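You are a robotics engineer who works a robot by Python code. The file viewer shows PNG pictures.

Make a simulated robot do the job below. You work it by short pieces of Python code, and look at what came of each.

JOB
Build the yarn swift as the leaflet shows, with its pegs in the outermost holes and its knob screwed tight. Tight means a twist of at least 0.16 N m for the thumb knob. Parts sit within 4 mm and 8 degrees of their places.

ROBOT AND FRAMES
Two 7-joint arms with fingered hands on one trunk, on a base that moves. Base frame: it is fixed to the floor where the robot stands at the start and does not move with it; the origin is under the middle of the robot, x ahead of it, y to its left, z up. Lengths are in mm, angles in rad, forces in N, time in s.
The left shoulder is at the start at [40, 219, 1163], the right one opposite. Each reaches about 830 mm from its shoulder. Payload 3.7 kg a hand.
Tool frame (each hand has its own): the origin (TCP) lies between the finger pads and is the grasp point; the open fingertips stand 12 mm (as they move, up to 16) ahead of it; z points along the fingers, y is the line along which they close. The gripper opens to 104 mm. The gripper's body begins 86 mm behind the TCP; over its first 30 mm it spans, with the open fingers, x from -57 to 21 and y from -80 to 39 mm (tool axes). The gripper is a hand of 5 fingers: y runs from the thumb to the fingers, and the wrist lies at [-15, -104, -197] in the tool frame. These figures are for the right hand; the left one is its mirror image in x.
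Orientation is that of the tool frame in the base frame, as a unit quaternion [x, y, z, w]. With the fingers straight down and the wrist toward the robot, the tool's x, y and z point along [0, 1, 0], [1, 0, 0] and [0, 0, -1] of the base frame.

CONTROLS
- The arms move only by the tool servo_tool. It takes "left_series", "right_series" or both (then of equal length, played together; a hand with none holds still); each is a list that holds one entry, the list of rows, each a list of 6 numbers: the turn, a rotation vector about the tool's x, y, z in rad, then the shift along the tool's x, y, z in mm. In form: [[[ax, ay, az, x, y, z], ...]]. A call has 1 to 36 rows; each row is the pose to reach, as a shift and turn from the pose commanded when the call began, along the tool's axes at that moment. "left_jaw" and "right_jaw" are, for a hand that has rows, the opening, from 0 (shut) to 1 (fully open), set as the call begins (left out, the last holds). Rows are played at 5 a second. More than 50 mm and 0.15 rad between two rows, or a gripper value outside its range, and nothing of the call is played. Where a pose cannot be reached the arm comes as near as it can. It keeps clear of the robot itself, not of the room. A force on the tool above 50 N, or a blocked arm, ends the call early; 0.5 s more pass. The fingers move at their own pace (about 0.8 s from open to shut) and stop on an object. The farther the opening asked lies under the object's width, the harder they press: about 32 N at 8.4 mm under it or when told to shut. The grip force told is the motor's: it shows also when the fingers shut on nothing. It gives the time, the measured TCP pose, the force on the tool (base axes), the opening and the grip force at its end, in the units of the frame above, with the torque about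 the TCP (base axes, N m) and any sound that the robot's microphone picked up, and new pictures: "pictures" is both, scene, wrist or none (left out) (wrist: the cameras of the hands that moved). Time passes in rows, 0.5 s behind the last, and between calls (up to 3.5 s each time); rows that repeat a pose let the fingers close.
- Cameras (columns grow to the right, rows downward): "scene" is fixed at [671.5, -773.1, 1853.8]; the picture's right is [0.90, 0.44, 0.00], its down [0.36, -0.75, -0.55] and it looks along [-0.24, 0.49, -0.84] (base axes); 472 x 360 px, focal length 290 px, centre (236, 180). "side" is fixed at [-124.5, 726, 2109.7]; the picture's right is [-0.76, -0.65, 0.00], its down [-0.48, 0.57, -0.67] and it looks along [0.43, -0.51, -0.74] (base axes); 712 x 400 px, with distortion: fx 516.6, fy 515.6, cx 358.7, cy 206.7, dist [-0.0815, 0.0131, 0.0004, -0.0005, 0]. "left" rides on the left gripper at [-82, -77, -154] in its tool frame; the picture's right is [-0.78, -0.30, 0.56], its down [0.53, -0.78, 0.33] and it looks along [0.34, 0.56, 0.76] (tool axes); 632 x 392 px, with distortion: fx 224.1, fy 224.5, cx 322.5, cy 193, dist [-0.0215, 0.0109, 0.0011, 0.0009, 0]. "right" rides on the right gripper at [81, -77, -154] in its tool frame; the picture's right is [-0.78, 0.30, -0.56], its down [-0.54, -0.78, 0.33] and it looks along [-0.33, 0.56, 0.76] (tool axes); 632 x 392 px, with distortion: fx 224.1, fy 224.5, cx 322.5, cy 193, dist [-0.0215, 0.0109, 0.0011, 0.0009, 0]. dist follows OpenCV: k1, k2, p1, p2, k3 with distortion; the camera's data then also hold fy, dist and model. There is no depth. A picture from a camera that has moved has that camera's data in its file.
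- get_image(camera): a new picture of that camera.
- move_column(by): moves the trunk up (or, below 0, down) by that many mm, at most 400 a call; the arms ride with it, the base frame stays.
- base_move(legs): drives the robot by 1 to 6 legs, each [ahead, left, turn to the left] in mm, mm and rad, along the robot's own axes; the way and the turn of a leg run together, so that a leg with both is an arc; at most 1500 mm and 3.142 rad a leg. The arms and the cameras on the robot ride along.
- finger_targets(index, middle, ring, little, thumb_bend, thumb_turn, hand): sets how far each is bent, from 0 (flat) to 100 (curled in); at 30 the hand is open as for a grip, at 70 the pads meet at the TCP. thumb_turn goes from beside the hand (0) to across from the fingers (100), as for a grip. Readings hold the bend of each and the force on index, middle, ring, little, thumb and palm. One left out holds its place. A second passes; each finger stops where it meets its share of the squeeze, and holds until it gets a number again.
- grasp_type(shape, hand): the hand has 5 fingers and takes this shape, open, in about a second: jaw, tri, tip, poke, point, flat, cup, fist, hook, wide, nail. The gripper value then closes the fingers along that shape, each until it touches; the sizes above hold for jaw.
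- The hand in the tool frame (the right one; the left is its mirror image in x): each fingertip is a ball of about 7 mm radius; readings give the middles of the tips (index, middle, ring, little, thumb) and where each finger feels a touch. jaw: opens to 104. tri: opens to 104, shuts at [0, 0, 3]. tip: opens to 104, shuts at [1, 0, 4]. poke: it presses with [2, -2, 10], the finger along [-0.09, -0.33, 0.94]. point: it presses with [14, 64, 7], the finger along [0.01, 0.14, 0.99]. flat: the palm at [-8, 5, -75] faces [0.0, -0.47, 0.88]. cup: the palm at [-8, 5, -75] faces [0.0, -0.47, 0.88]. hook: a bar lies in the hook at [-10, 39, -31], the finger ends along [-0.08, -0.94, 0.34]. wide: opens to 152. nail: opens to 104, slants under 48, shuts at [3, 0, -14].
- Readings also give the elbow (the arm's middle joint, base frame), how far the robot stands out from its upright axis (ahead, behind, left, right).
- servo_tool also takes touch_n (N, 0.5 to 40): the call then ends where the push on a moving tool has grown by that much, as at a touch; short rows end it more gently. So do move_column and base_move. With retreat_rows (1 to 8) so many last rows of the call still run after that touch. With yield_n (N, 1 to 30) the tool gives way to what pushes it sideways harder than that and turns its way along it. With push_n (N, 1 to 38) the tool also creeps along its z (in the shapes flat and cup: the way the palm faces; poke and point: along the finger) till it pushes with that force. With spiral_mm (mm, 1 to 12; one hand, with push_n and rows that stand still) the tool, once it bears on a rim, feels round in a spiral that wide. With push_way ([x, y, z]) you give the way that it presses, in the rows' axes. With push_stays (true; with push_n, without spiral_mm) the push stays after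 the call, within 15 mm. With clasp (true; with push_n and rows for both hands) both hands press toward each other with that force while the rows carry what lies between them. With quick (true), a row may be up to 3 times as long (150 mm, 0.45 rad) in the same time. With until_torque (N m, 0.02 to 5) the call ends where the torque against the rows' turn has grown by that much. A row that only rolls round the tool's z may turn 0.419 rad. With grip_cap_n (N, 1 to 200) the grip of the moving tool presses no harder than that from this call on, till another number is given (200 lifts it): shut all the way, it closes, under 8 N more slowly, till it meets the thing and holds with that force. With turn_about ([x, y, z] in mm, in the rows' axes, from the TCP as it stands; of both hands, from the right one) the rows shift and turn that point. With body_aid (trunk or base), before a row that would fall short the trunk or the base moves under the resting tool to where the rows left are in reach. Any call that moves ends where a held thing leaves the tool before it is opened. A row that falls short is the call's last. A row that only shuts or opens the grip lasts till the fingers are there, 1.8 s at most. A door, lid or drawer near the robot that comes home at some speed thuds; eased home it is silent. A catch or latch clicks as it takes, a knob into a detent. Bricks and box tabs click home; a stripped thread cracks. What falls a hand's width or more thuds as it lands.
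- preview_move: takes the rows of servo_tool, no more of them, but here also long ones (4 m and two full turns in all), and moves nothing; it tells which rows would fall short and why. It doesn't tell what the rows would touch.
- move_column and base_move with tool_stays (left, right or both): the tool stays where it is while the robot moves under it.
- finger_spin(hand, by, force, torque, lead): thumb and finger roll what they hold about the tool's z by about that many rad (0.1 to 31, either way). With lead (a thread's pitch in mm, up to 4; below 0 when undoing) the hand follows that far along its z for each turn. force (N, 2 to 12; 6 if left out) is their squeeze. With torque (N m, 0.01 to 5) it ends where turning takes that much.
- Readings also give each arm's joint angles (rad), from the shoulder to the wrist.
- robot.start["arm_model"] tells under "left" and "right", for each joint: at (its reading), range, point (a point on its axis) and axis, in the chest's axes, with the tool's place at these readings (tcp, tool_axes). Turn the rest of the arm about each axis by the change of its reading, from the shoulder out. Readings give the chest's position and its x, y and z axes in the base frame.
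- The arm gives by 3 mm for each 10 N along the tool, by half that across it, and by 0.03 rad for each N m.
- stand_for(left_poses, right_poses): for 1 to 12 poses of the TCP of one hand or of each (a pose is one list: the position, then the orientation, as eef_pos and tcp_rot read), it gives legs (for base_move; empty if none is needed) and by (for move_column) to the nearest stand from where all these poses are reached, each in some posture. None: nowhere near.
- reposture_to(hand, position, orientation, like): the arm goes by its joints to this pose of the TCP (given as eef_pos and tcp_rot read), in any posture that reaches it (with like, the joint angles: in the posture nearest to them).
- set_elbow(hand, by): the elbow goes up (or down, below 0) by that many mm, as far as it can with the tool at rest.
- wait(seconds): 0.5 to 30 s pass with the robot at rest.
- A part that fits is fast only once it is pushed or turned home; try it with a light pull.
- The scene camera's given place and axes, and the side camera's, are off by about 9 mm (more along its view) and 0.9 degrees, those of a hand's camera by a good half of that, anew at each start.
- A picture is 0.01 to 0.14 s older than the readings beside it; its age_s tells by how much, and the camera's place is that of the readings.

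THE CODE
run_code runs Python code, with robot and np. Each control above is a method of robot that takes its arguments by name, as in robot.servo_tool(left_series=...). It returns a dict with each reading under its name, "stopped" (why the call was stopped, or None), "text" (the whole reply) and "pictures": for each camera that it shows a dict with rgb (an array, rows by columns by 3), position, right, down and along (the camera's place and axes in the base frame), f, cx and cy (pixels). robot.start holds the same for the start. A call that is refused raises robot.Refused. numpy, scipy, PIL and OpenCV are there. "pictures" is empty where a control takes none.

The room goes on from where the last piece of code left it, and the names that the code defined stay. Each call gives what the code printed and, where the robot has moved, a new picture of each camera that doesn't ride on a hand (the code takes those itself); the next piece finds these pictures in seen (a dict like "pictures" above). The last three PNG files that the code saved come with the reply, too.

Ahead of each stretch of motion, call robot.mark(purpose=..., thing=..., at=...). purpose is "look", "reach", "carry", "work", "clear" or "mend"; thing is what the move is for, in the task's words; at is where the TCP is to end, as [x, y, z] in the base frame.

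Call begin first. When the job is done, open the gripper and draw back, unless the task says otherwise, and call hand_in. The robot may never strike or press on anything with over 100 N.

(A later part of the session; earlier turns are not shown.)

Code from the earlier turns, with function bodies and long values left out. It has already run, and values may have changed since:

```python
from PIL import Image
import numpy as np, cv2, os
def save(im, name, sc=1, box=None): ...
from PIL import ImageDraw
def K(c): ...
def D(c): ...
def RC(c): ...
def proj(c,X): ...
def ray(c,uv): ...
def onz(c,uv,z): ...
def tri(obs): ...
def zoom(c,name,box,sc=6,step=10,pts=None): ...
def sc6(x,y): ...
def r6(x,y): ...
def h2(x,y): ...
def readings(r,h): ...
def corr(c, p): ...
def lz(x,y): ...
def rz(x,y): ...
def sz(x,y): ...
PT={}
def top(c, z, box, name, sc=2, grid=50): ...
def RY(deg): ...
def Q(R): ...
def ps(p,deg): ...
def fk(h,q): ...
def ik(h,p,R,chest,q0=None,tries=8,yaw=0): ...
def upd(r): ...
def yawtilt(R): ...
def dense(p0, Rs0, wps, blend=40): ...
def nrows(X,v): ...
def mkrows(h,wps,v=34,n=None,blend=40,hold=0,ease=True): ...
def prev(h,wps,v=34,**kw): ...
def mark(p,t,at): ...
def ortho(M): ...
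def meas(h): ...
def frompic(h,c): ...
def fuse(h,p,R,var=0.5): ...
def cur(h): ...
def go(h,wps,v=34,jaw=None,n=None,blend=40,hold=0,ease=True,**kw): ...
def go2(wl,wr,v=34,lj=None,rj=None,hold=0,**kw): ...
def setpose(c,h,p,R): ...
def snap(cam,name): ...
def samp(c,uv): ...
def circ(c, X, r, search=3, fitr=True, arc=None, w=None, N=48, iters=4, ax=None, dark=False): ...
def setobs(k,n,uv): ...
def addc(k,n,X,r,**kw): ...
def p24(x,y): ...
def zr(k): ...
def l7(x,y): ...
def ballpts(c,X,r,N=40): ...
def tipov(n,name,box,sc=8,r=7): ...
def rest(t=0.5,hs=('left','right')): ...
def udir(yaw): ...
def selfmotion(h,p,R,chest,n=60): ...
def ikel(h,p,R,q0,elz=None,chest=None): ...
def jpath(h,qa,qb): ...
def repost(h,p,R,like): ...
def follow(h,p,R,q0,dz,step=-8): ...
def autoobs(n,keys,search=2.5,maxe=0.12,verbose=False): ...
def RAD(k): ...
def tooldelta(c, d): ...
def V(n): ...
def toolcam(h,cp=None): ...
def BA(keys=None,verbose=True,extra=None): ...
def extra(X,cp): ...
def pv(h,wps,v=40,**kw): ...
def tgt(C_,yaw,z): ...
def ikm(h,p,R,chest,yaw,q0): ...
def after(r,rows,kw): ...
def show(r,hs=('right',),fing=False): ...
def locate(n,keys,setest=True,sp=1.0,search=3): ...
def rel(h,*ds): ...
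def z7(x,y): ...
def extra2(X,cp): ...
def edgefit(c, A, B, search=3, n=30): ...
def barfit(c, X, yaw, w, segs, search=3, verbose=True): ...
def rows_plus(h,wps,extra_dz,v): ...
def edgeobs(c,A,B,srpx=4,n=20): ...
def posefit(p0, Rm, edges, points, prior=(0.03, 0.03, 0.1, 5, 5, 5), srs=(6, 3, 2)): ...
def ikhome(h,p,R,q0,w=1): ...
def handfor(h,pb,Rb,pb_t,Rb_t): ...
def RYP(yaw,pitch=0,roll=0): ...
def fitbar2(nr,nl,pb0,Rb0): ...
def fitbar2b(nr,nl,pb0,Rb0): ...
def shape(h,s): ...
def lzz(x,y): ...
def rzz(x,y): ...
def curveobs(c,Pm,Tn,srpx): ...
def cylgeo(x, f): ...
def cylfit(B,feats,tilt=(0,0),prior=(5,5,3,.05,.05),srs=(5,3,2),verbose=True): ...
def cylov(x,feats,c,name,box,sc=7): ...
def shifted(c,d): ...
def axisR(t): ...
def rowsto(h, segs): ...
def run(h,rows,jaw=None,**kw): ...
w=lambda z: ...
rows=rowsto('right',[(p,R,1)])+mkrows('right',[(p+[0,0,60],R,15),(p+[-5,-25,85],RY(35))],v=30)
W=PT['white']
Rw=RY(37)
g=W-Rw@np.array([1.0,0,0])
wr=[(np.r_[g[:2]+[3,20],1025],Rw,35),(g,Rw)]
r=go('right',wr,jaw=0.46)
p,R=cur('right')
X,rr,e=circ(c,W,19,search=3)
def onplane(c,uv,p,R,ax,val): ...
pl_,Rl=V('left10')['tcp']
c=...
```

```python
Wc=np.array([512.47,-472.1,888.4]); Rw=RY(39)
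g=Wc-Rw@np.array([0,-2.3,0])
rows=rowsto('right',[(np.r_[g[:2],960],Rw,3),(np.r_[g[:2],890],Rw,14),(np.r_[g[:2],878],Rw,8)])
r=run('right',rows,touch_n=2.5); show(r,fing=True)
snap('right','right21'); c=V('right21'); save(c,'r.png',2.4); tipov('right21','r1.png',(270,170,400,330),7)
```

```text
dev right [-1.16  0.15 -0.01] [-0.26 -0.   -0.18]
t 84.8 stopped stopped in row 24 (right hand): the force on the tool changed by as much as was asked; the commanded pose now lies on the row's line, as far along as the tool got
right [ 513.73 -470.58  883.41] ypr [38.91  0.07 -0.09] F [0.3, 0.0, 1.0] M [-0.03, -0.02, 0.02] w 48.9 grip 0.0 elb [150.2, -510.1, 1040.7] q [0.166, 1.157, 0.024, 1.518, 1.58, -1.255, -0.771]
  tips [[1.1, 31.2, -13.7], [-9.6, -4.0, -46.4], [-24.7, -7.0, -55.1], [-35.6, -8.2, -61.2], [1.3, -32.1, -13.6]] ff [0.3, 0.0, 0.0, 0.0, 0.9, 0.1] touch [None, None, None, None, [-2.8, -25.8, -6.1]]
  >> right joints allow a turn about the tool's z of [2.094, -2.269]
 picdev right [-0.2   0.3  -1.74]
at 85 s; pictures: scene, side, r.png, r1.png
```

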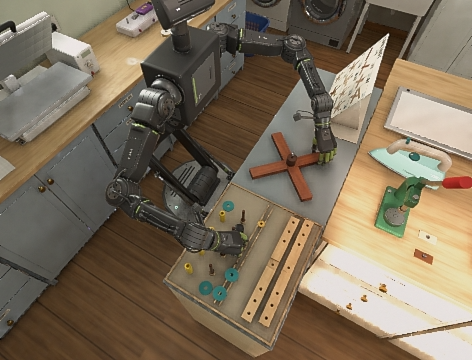

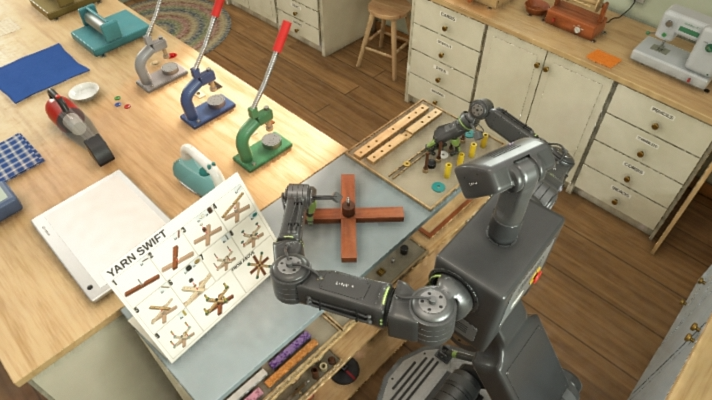

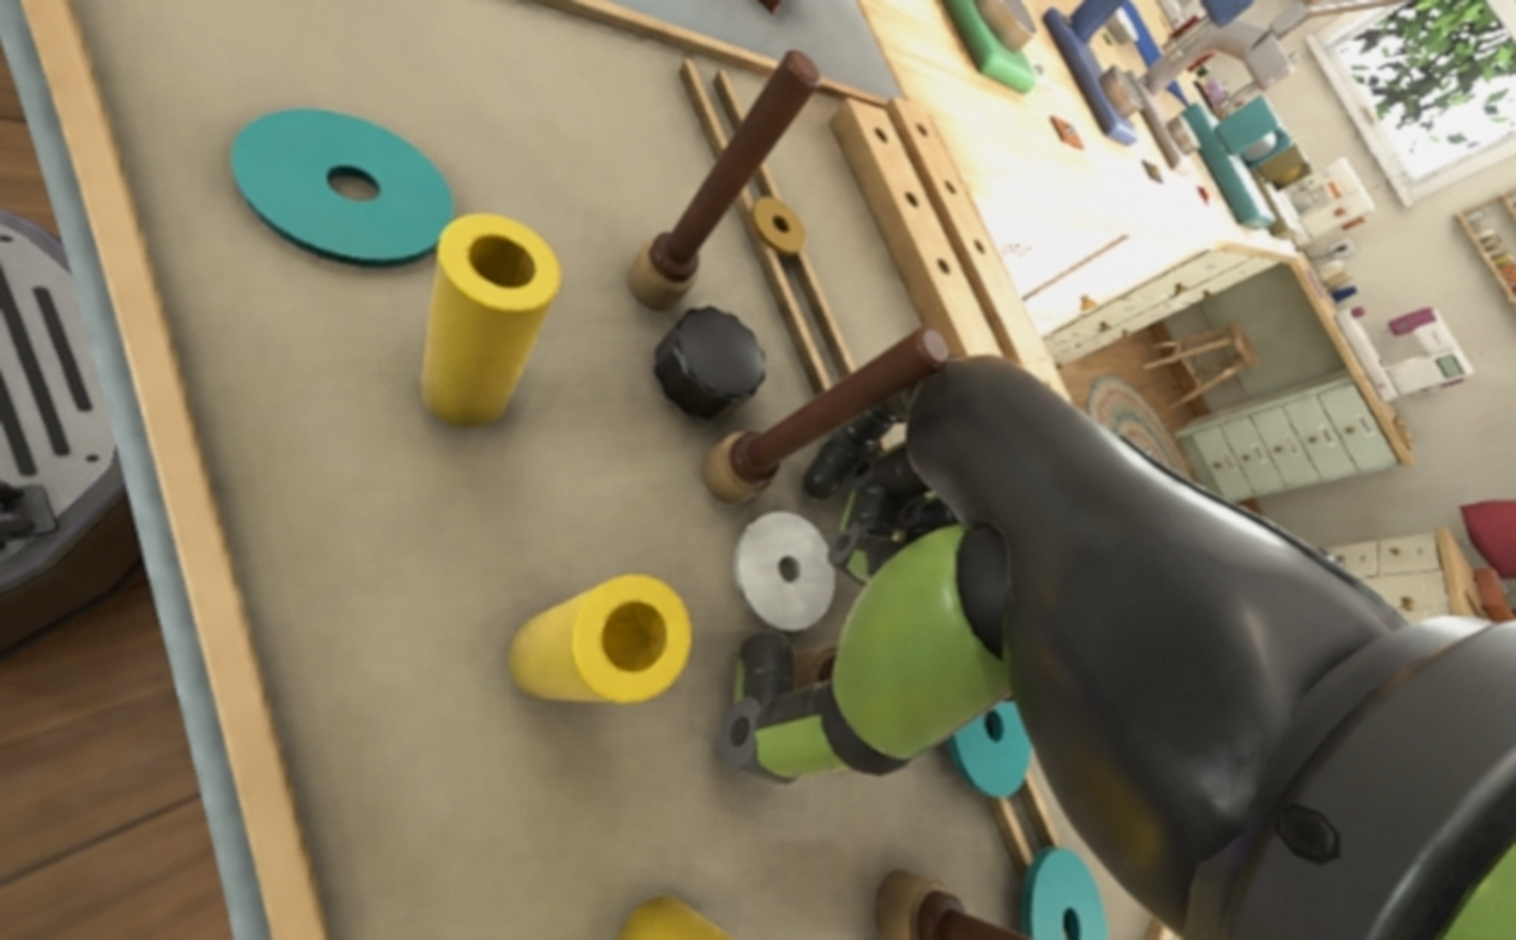

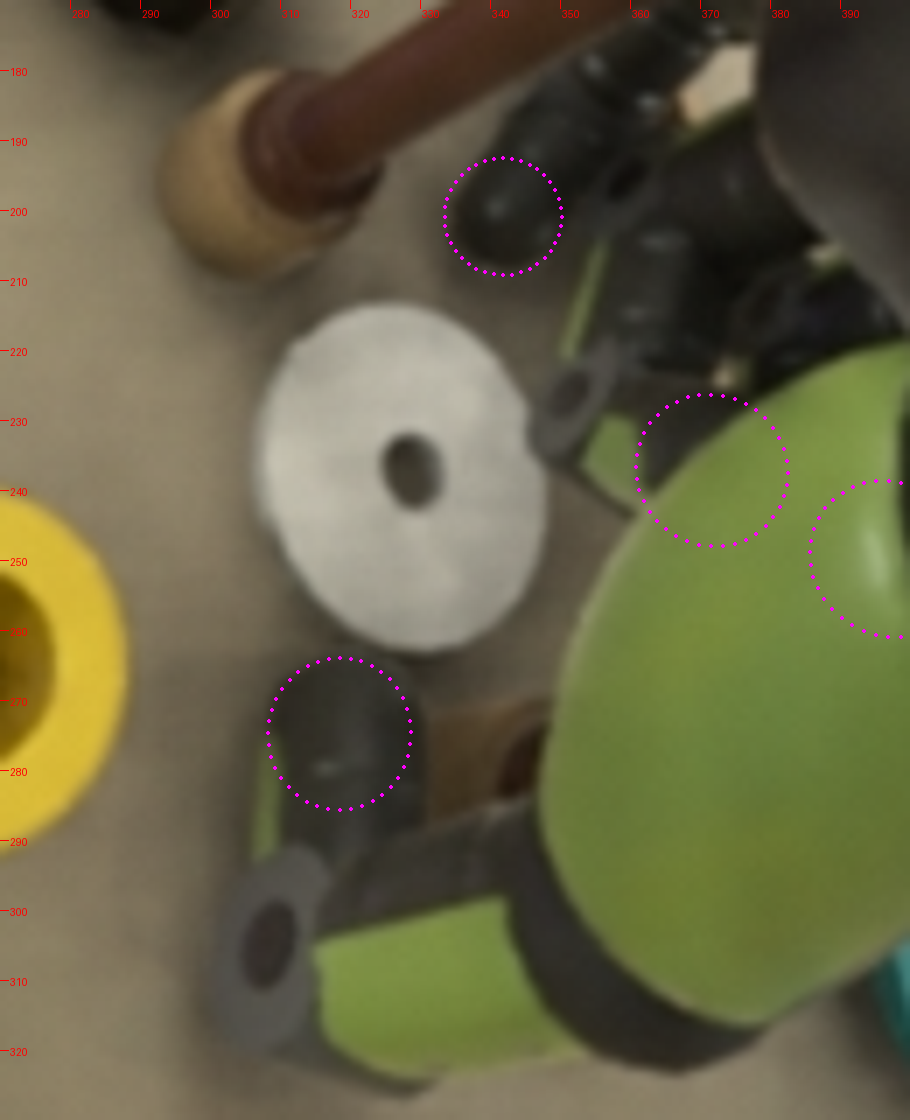

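```python
Z=[0.]*6
r=run('right',[Z]*4,jaw=0,grip_cap_n=5,push_n=3); show(r,fing=True)
snap('right','right22'); tipov('right22','r1.png',(270,170,400,330),7)
```

```text
dev right [-0.67 -0.41  0.04] [-0.11 -0.27 -0.08]
t 87.0 stopped None
right [ 513.  -470.9  882.9] ypr [38.84 -0.01 -0.3 ] F [0.5, -0.3, 3.2] M [0.05, -0.04, 0.0] w 30.7 grip 5.1 elb [150.9, -507.9, 1043.7] q [0.164, 1.155, 0.024, 1.517, 1.58, -1.253, -0.775]
  tips [[1.9, 22.3, -14.5], [-8.7, -2.9, -57.9], [-24.3, -7.0, -63.5], [-36.4, -6.4, -69.0], [1.6, -24.6, -13.7]] ff [7.2, 0.1, 0.1, 0.0, 7.2, 0.0] touch [[1.1, 16.6, -9.7], None, None, None, [-1.2, -19.4, -6.6]]
  >> right_mean force [-0.12, -0.43, 3.03]
  >> right joints allow a turn about the tool's z of [2.094, -2.269]
 picdev right [ 0.26 -0.84 -1.92]
at 87 s; pictures: scene, side, r1.png
```

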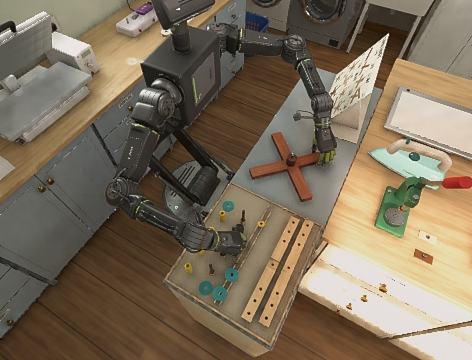

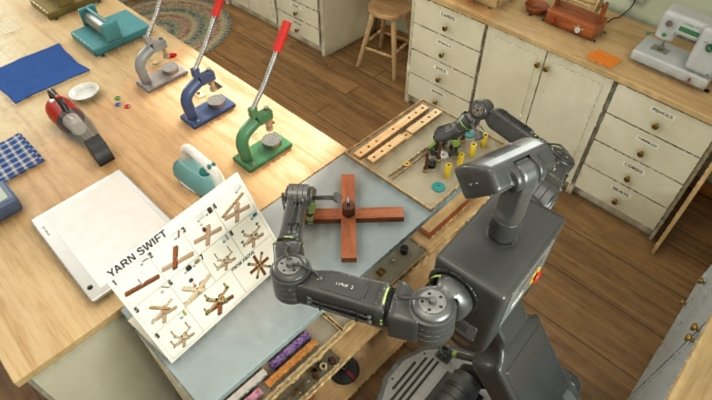

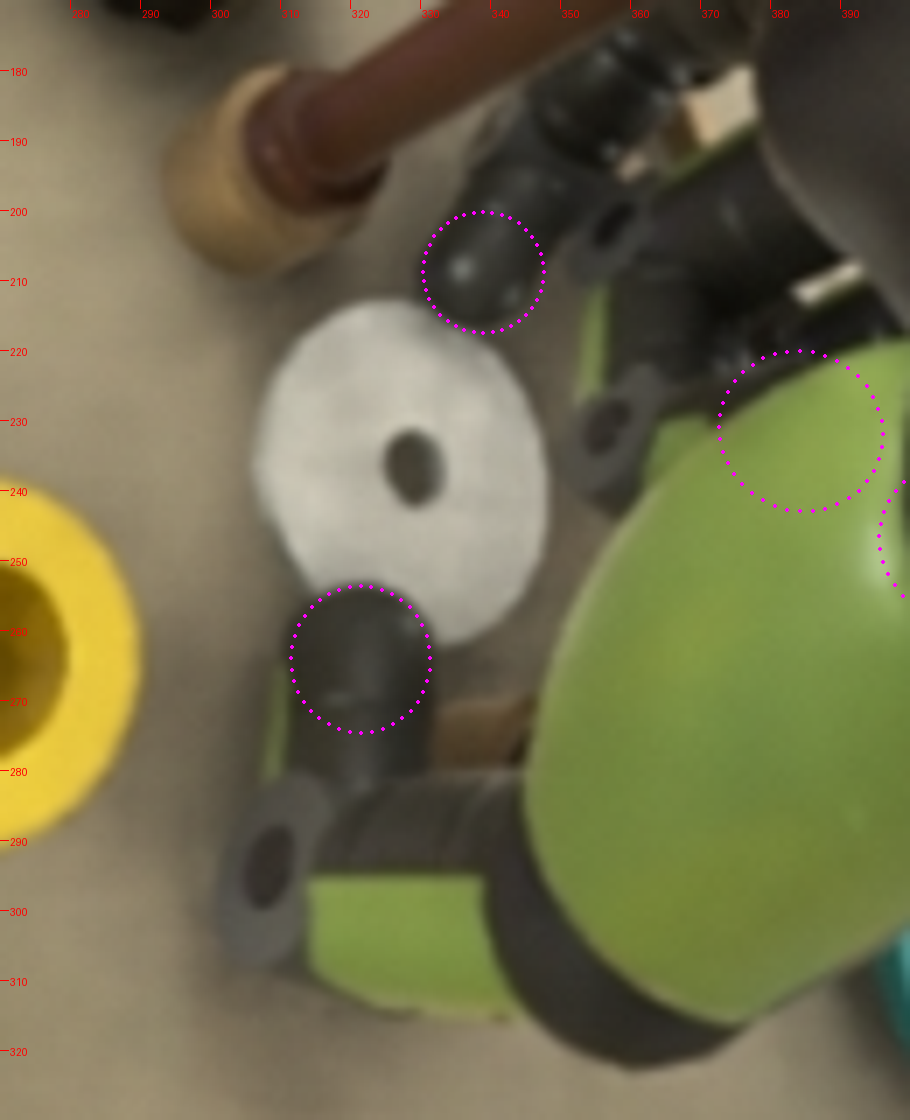

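```python
p,R=cur('right')
mark('carry','white washer',(579,-51,933))
rows=rowsto('right',[(p+[0,0,32],R,4),(p+[0,0,48],R,1),(p+[0,0,92],R,2),(p+[0,0,104],R,1)])
r=run('right',rows); show(r,fing=True)
snap('right','right23'); tipov('right23','r1.png',(270,170,400,330),7)
```

```text
dev right [-1.03 -1.18 -0.14] [ 0.01  0.13 -0.01]
t 89.0 stopped None
right [ 512.7  -471.82  985.88] ypr [38.82  0.11 -0.25] F [0.2, -0.1, -1.0] M [0.02, -0.05, -0.01] w 30.4 grip 5.2 elb [164.8, -522.7, 1083.5] q [0.393, 1.26, -0.002, 1.548, 1.649, -1.442, -0.649]
  tips [[1.8, 21.5, -12.7], [-8.6, -2.4, -57.5], [-25.3, -5.9, -64.4], [-36.2, -6.1, -69.2], [1.6, -24.8, -14.7]] ff [5.7, 0.0, 0.0, 0.0, 5.5, 0.1] touch [[0.3, 18.1, -7.5], None, None, None, [-1.3, -19.4, -7.3]]
  >> right joints allow a turn about the tool's z of [1.92, -2.269]
 picdev right [-0.08 -1.37 -0.11]
at 89 s; pictures: scene, side, r1.png
```

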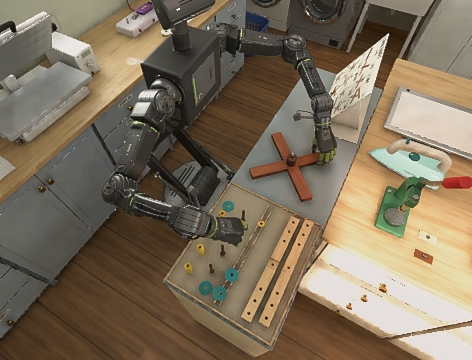

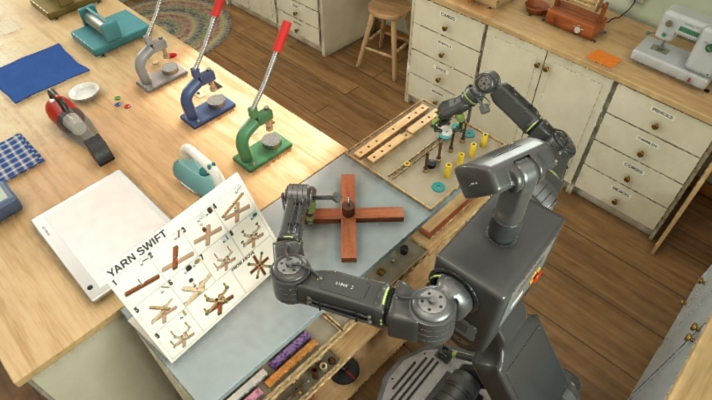

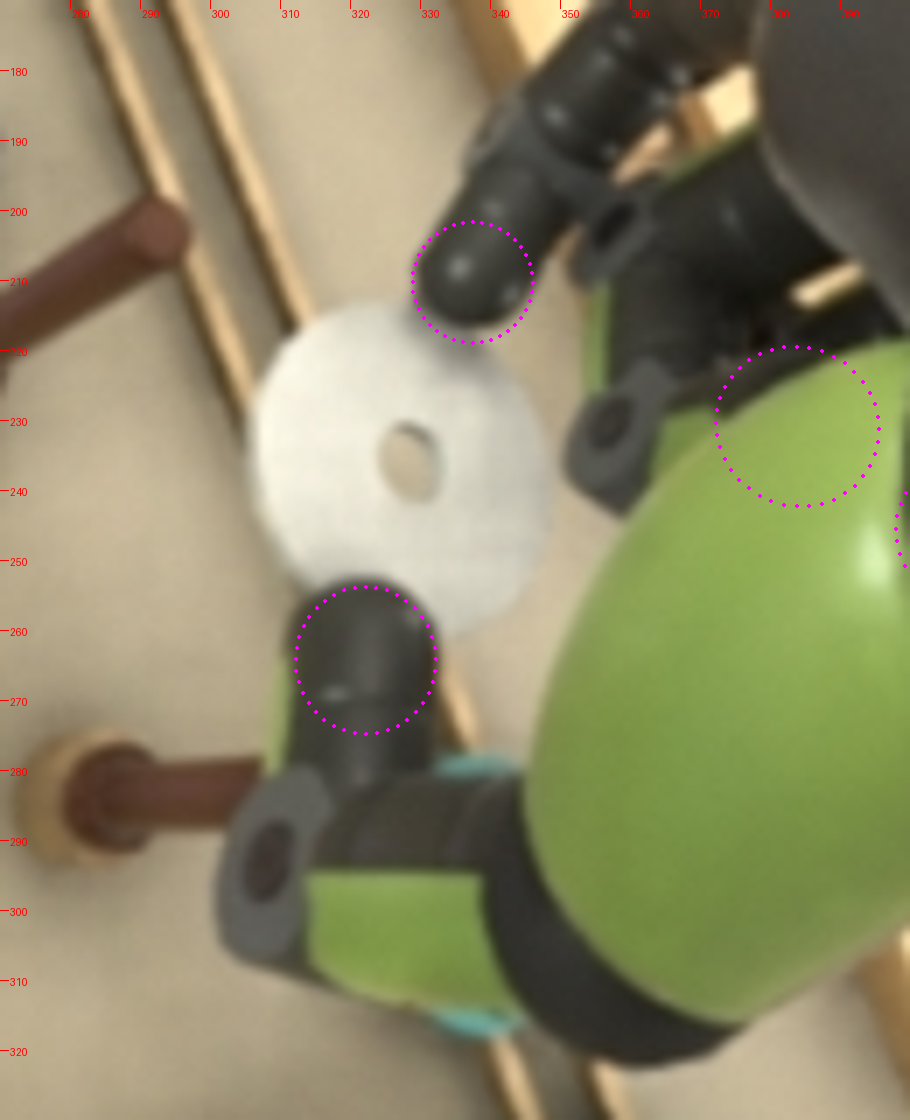

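```python
c=V('right23'); p,R=cur('right')
ft=[('arc',c,0,19,-45,100),('arc',c,0,19,170,260),('arc',c,0,4.3,0,350)]
X0=onz(c,(328.3,236),p[2]+9.3); x=cylfit(X0,ft,prior=(3,3,1,.1,.1)); print(R.T@(x[:3]-p),np.degrees(x[3:]))
hw=R.T@(x[:3]-p)
SPT=np.array([578.6,-51.6,971.6]); Rt=RY(38)
tg=SPT+[0,0,8]-Rt@hw
wr=[(p+[8,50,18],R,30),(tg+[-5,-50,22],Rt,30),(tg,Rt)]
print(rows_plus('right',wr,40,34))
r=go('right',wr,v=34); show(r,fing=True)
snap('right','right24'); snap('left','left14'); cr,cl=V('right24'),V('left14')
zoom(cr,'r.png',(250,190,380,300),9); zoom(cl,'l.png',(360,0,540,190),6)
```

```text
[('arc', 16, np.float64(0.18), np.float64(0.43)), ('arc', 11, np.float64(0.2), np.float64(0.28)), ('arc', 43, np.float64(-0.16), np.float64(0.16))]
[ 0.2  -0.52 -8.84] [-3.83  7.45]
('every row is in reach', 16)
 dev right [-1.83  2.14 -0.66] [0.26 0.   0.3 ]
t 93.4 stopped None
right [578.17 -50.31 970.41] ypr [38.18 -0.09  0.12] F [0.7, 0.8, 0.1] M [-0.01, 0.01, 0.02] w 30.5 grip 4.9 elb [367.0, -330.9, 1012.8] q [0.988, 0.412, -0.771, 1.833, 0.876, -1.552, 0.319]
  tips [[3.3, 22.2, -14.3], [-8.6, -2.4, -57.5], [-25.0, -4.8, -63.9], [-36.2, -6.1, -69.2], [2.2, -25.3, -14.0]] ff [6.3, 0.0, 0.0, 0.0, 6.2, 0.1] touch [[-2.8, 16.8, -7.7], None, None, None, [-1.6, -20.6, -6.9]]
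  >> right joints allow a turn about the tool's z of [2.967, -2.793]
 picdev right [ 1.24  1.07 -0.26]
 picdev left [-0.69  1.09  0.4 ]
at 93 s; pictures: scene, side, r.png, l.png
```

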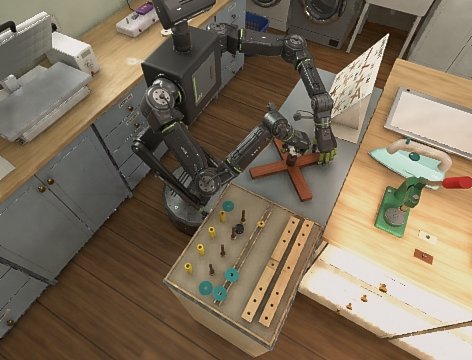

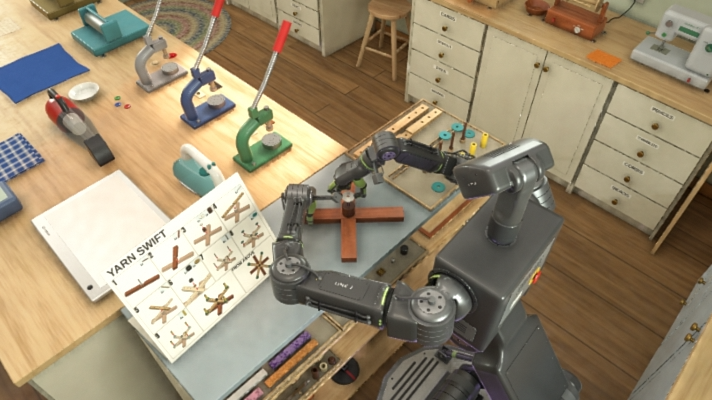

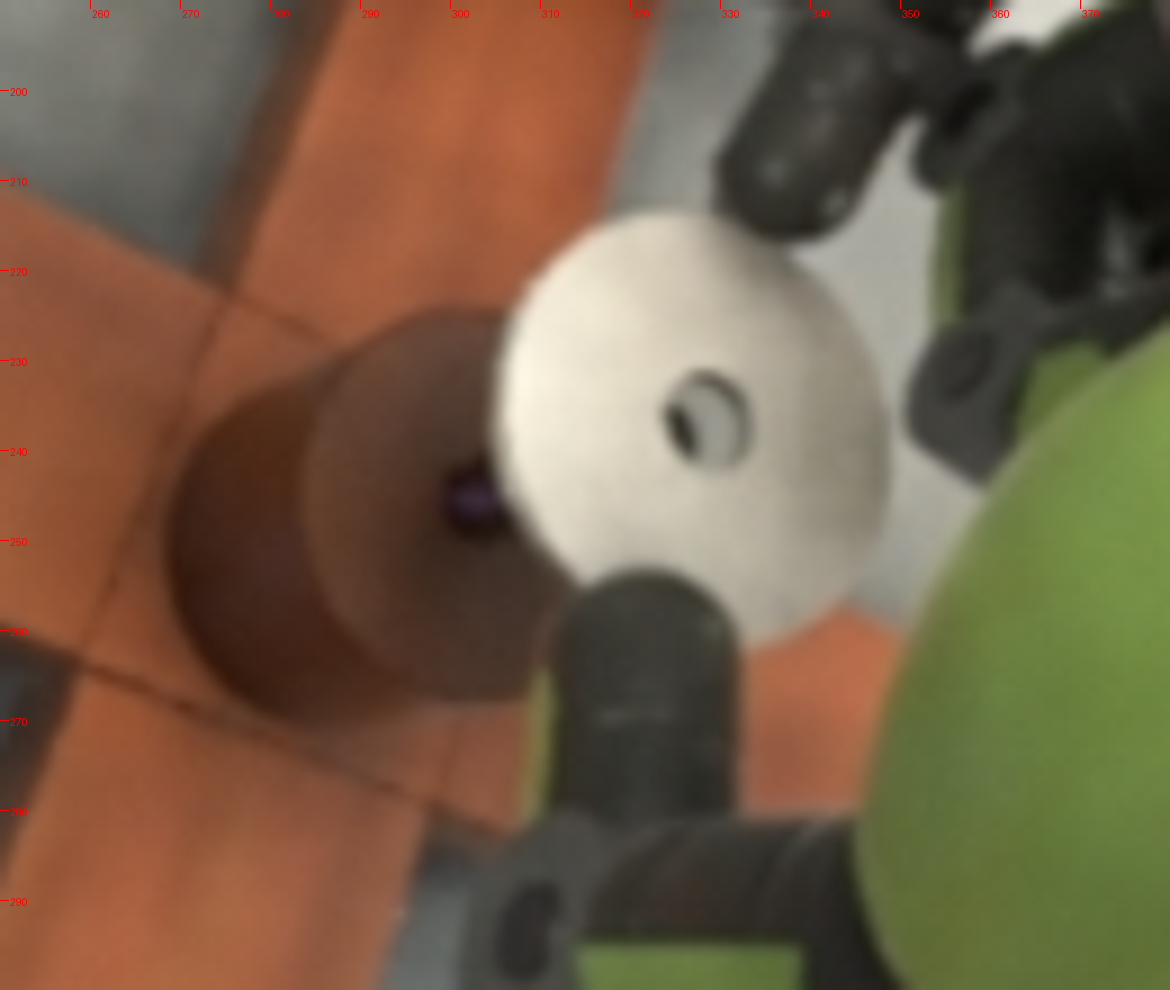

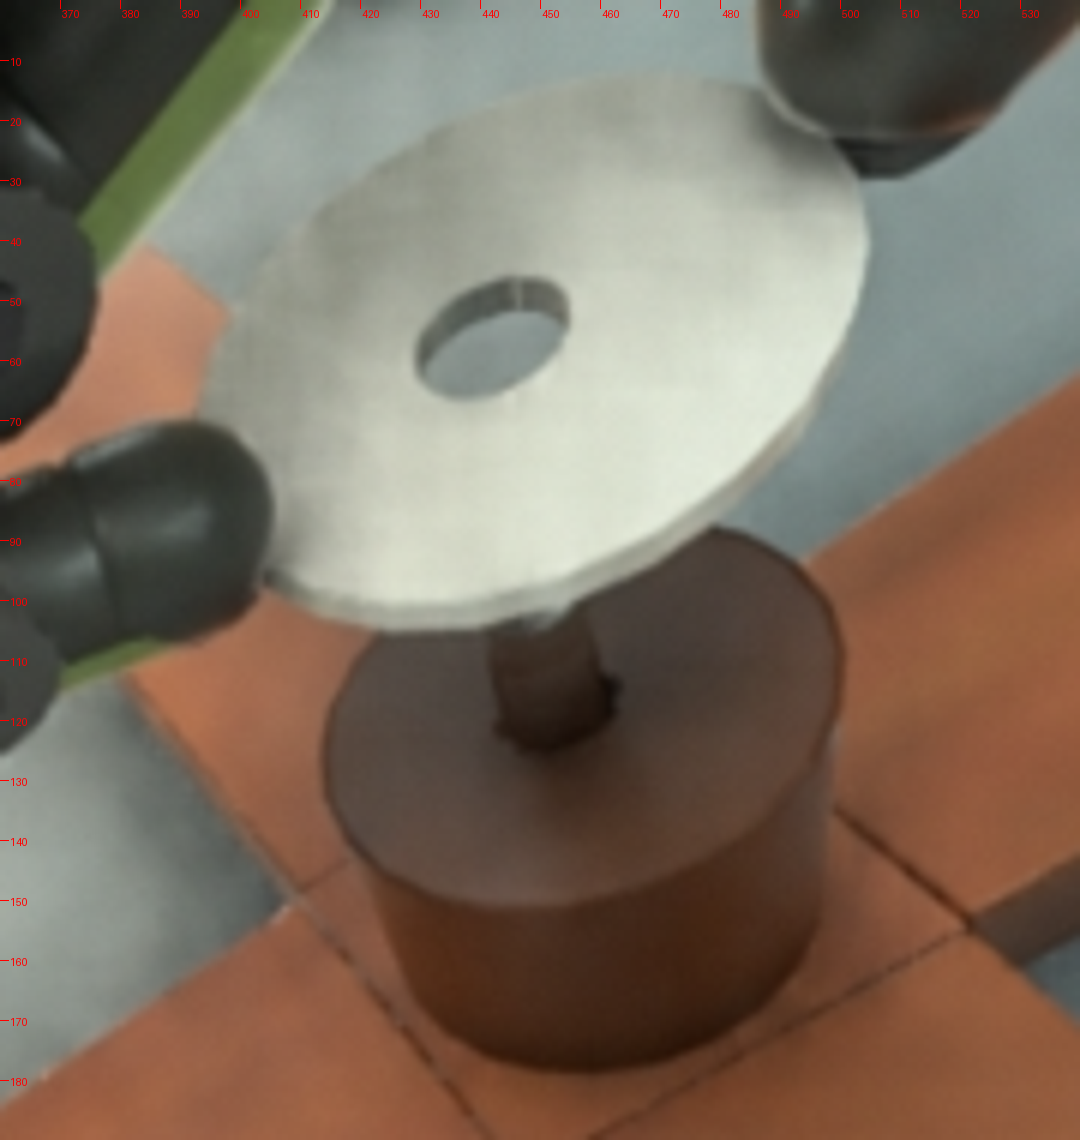

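```python
ZT=936.6
sl=circ(cl,np.r_[SPT[:2],ZT],19.9,search=2,arc=[(20,280)]); sr=circ(cr,np.r_[SPT[:2],ZT],19.9,search=2.5,arc=[(40,280)]); print(sl,sr)
print('tri',tri([(cl,proj(cl,sl[0])[0]),(cr,proj(cr,sr[0])[0])]))
c13=V('left13'); print('top13',circ(c13,onz(c13,p24(1062,166),971.6),3,search=1),circ(c13,np.r_[SPT[:2],ZT],19.9,search=2,arc=[(20,280)]))
cl2=shifted(cl,np.r_[(sr[0]-sl[0])[:2],0])
X0,_=tri([(cl2,(360+493/6,338/6)),(cr,(250+708/9,190+421/9))]); print(X0,_)
ft=[('arc',cr,0,19,-45,90),('arc',cr,0,19,170,260),('arc',cr,0,4.3,0,350),('arc',cl2,0,4.3,0,350),('arc',cl2,0,19,70,110),('arc',cl2,0,19,150,280)]
x=cylfit(X0,ft,tilt=np.radians([-3,7]),prior=(3,3,3,.15,.15)); print(x[:3],np.degrees(x[3:]))
cylov(x,ft,cr,'r.png',(250,190,380,300),9); cylov(x,ft,cl2,'l.png',(360,0,540,190),6)
```

```text
(array([578.34, -52.06, 936.6 ]), np.float64(19.99835277546954), 0.1138538568119487) (array([579.12, -51.35, 936.6 ]), np.float64(20.259629313389098), 0.1468525245994104)
tri (array([578.16, -51.14, 938.04]), [array([-0.2, -0.1]), array([-0.1, -0. ])])
top13 (array([578.63, -51.1 , 971.6 ]), np.float64(2.9990079945640584), 0.03299707378197396) (array([578.51, -52.03, 936.6 ]), np.float64(19.9900589989988), 0.10430295155280857)
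[578.79 -50.86 977.67] [array([-0., -0.]), array([-0.,  0.])]
   [('arc', 14, np.float64(-0.56), np.float64(0.81)), ('arc', 11, np.float64(-0.06), np.float64(0.15)), ('arc', 43, np.float64(-0.23), np.float64(0.23)), ('arc', 43, np.float64(-0.29), np.float64(0.29)), ('arc', 6, np.float64(-0.17), np.float64(0.17)), ('arc', 11, np.float64(0.58), np.float64(0.62))]
[578.81 -50.78 977.75] [-4.66  6.48]
at 93 s; pictures: r.png, l.png
```

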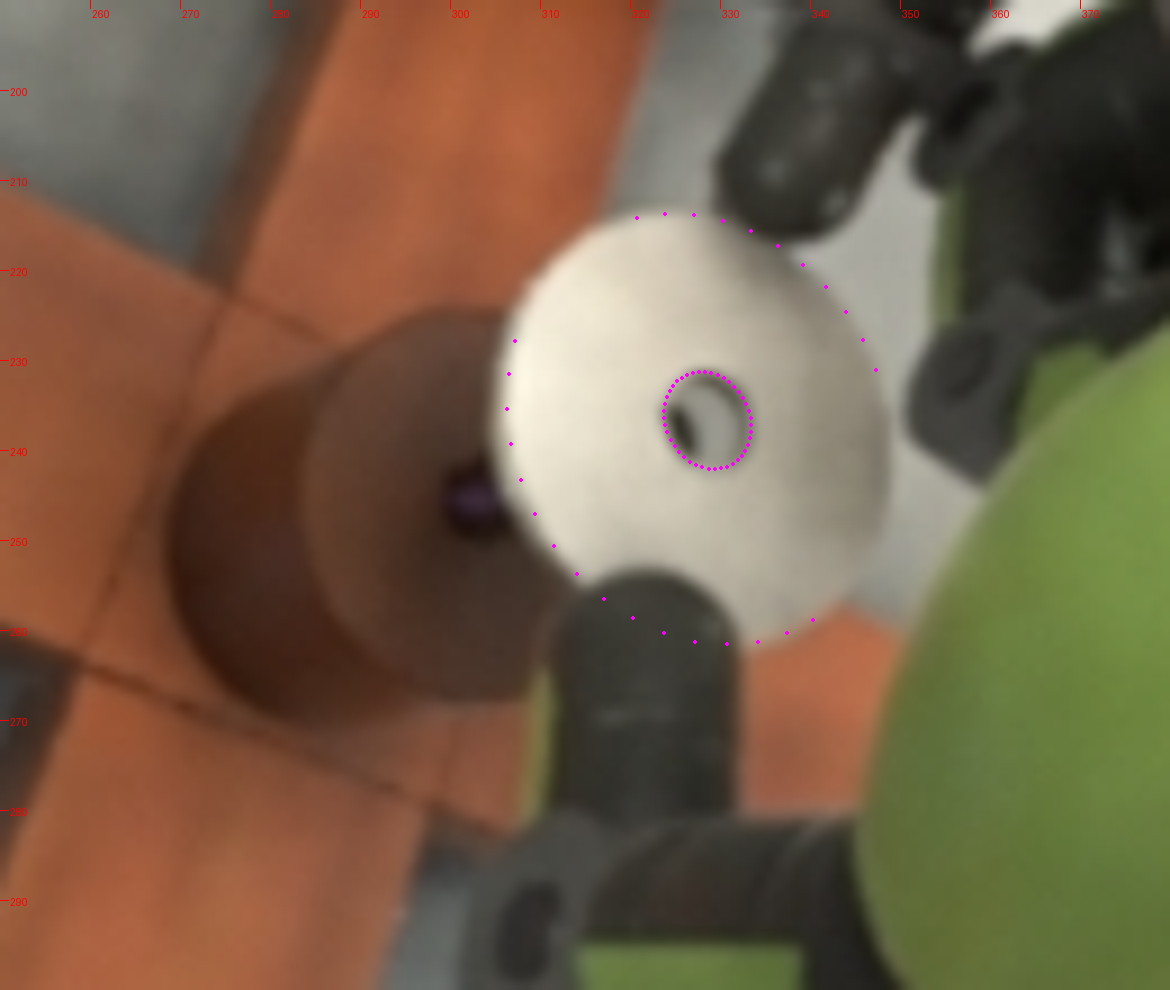

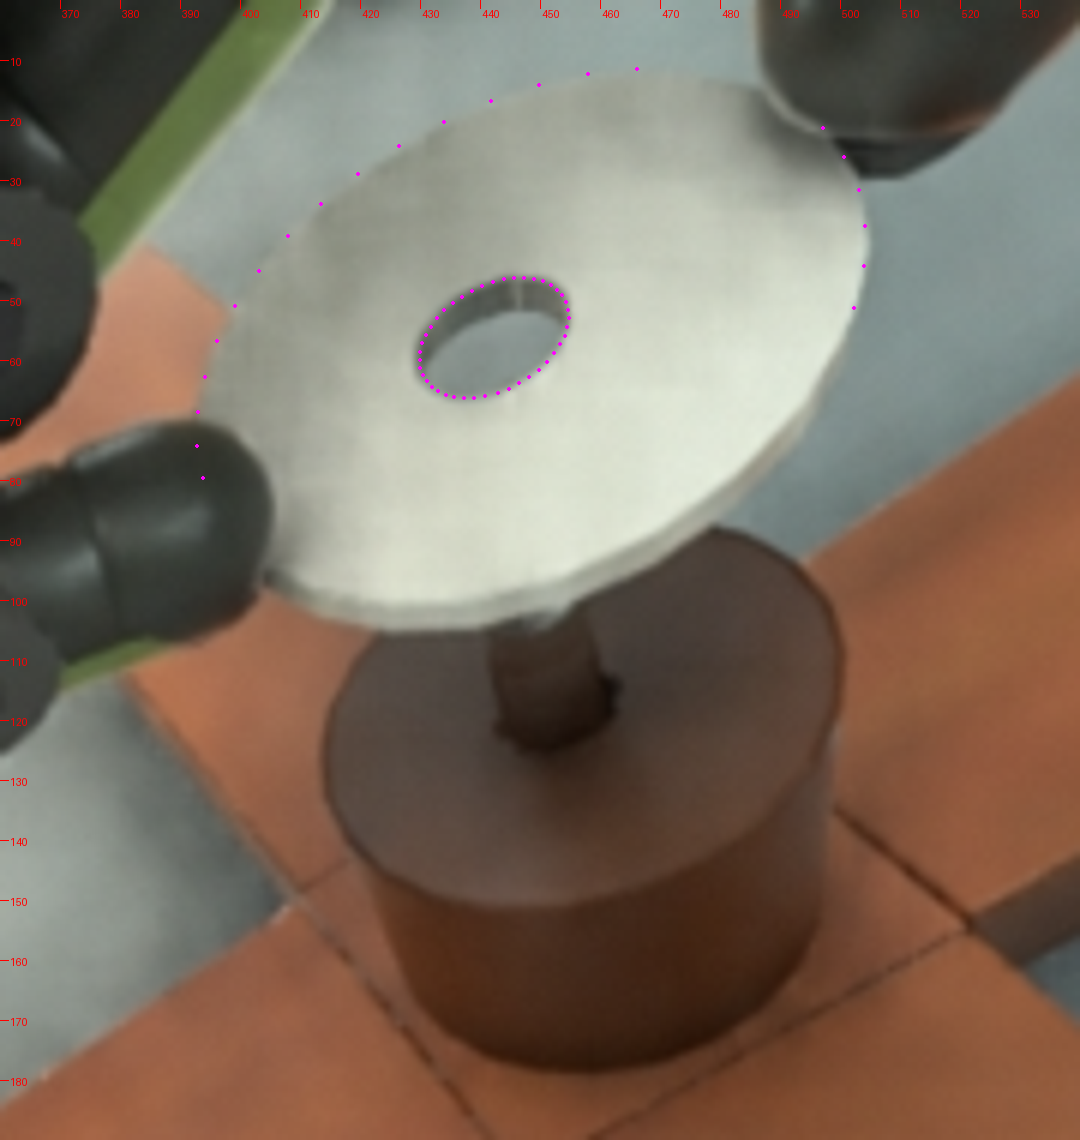

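```python
B=x[:3]; Rc=axisR(x[3:]*0.7); T=np.array([579.1,-51.3])
w=lambda z:handfor('right',B,Rc,np.r_[T,z],np.eye(3))
mark('work','white washer onto the spindle',(579,-51,931))
rows=rowsto('right',[w(976)+(2,),w(967)+(5,),w(944)+(5,),w(937)+(4,)])
r=run('right',rows,touch_n=2.5); show(r,('right',),True)
snap('right','right25'); snap('left','left15'); zoom(V('right25'),'r.png',(250,190,380,300),7); zoom(V('left15'),'l.png',(360,0,540,190),5)
```

```text
dev right [0.13 0.08 0.02] [-0.33 -0.02  0.07]
t 96.2 stopped stopped in row 12 (right hand): the force on the tool changed by as much as was asked; the commanded pose now lies on the row's line, as far along as the tool got
right [578.52 -49.84 947.99] ypr [38.2  -0.29  5.6 ] F [0.3, 2.0, -0.5] M [-0.03, -0.02, 0.02] w 30.6 grip 4.7 elb [352.7, -339.6, 999.2] q [0.922, 0.426, -0.74, 1.794, 0.92, -1.482, 0.29]
  tips [[3.3, 22.2, -14.3], [-8.6, -2.4, -57.5], [-25.0, -4.8, -63.9], [-36.2, -6.1, -69.2], [2.2, -25.3, -14.0]] ff [6.2, 0.1, 0.0, 0.0, 5.3, 0.1] touch [[-1.1, 17.5, -8.7], None, None, None, [-2.6, -19.7, -6.6]]
  >> right joints allow a turn about the tool's z of [2.967, -2.269]
 picdev right [ 0.97 -1.17 -0.31]
 picdev left [-0.73  1.08  0.41]
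at 96 s; pictures: scene, side, r.png, l.png
```

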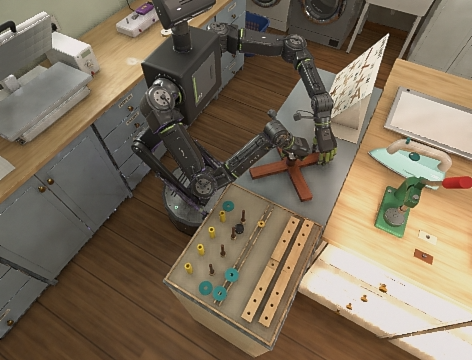

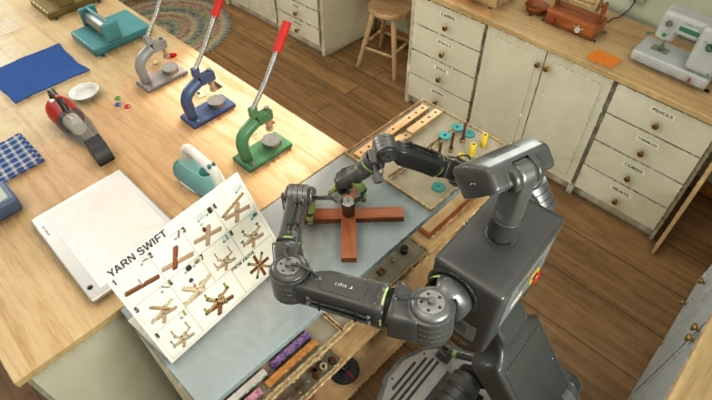

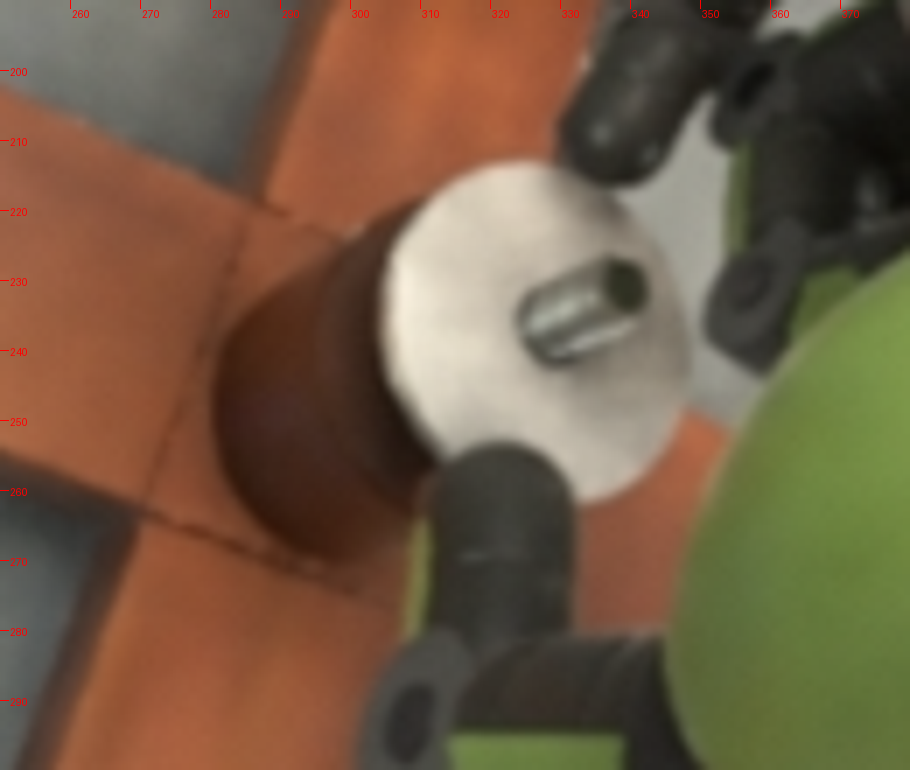

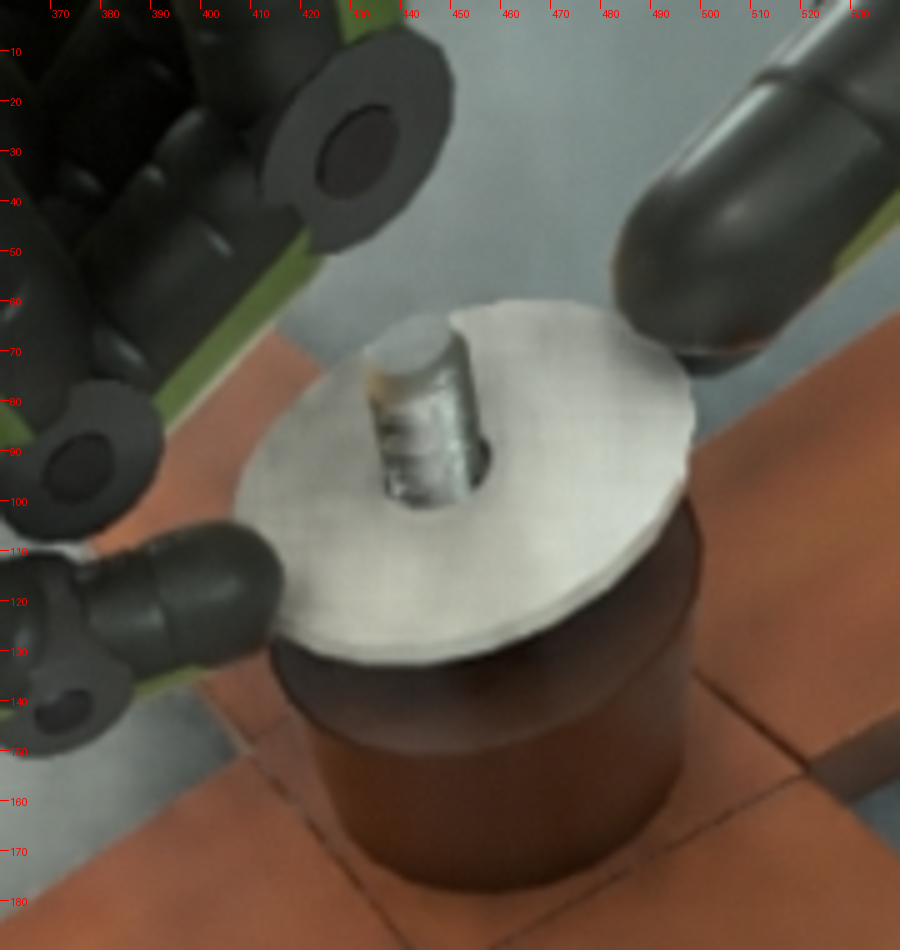

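```python
p,R=cur('right')
r=run('right',rowsto('right',[(p+[0.2,0.8,-15],R,4)]),touch_n=4); show(r)
mark('clear','white washer',(590,-110,1010))
p,R=cur('right')
rows=rowsto('right',[(p,R,2)])+mkrows('right',[(p+[0,0,50],R,15),(p+[12,-55,78],RY(30))],v=30)
r=run('right',rows,jaw=0.46); show(r)
snap('right','right26'); snap('left','left16'); save(V('right26'),'r.png',2.4); zoom(V('left16'),'l.png',(360,0,540,190),5)
```

```text
dev right [ 0.1   1.69 -0.1 ] [-0.15 -0.01  0.14]
t 97.3 stopped None
right [579.03 -48.98 932.88] ypr [38.25 -0.24  5.53] F [-0.3, 0.7, -0.6] M [0.02, 0.01, 0.0] w 29.8 grip 4.7 elb [349.3, -340.4, 990.6] q [0.892, 0.429, -0.749, 1.791, 0.902, -1.452, 0.281]
  >> right joints allow a turn about the tool's z of [2.967, -2.269]
 dev right [ 0.47 -2.32 -1.38] [ 0.27  0.24 -0.36]
t 100.5 stopped None
right [ 591.17 -104.69 1010.45] ypr [29.84  0.03  0.16] F [0.2, 0.4, -0.4] M [-0.01, 0.02, -0.03] w 47.6 grip 0.0 elb [363.0, -359.7, 1034.6] q [1.047, 0.496, -0.688, 1.841, 0.915, -1.644, 0.382]
  >> right joints allow a turn about the tool's z of [2.967, -2.269]
 picdev right [ 1.51 -1.34  0.69]
 picdev left [-0.59  1.02  0.35]
at 100 s; pictures: scene, side, r.png, l.png
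```

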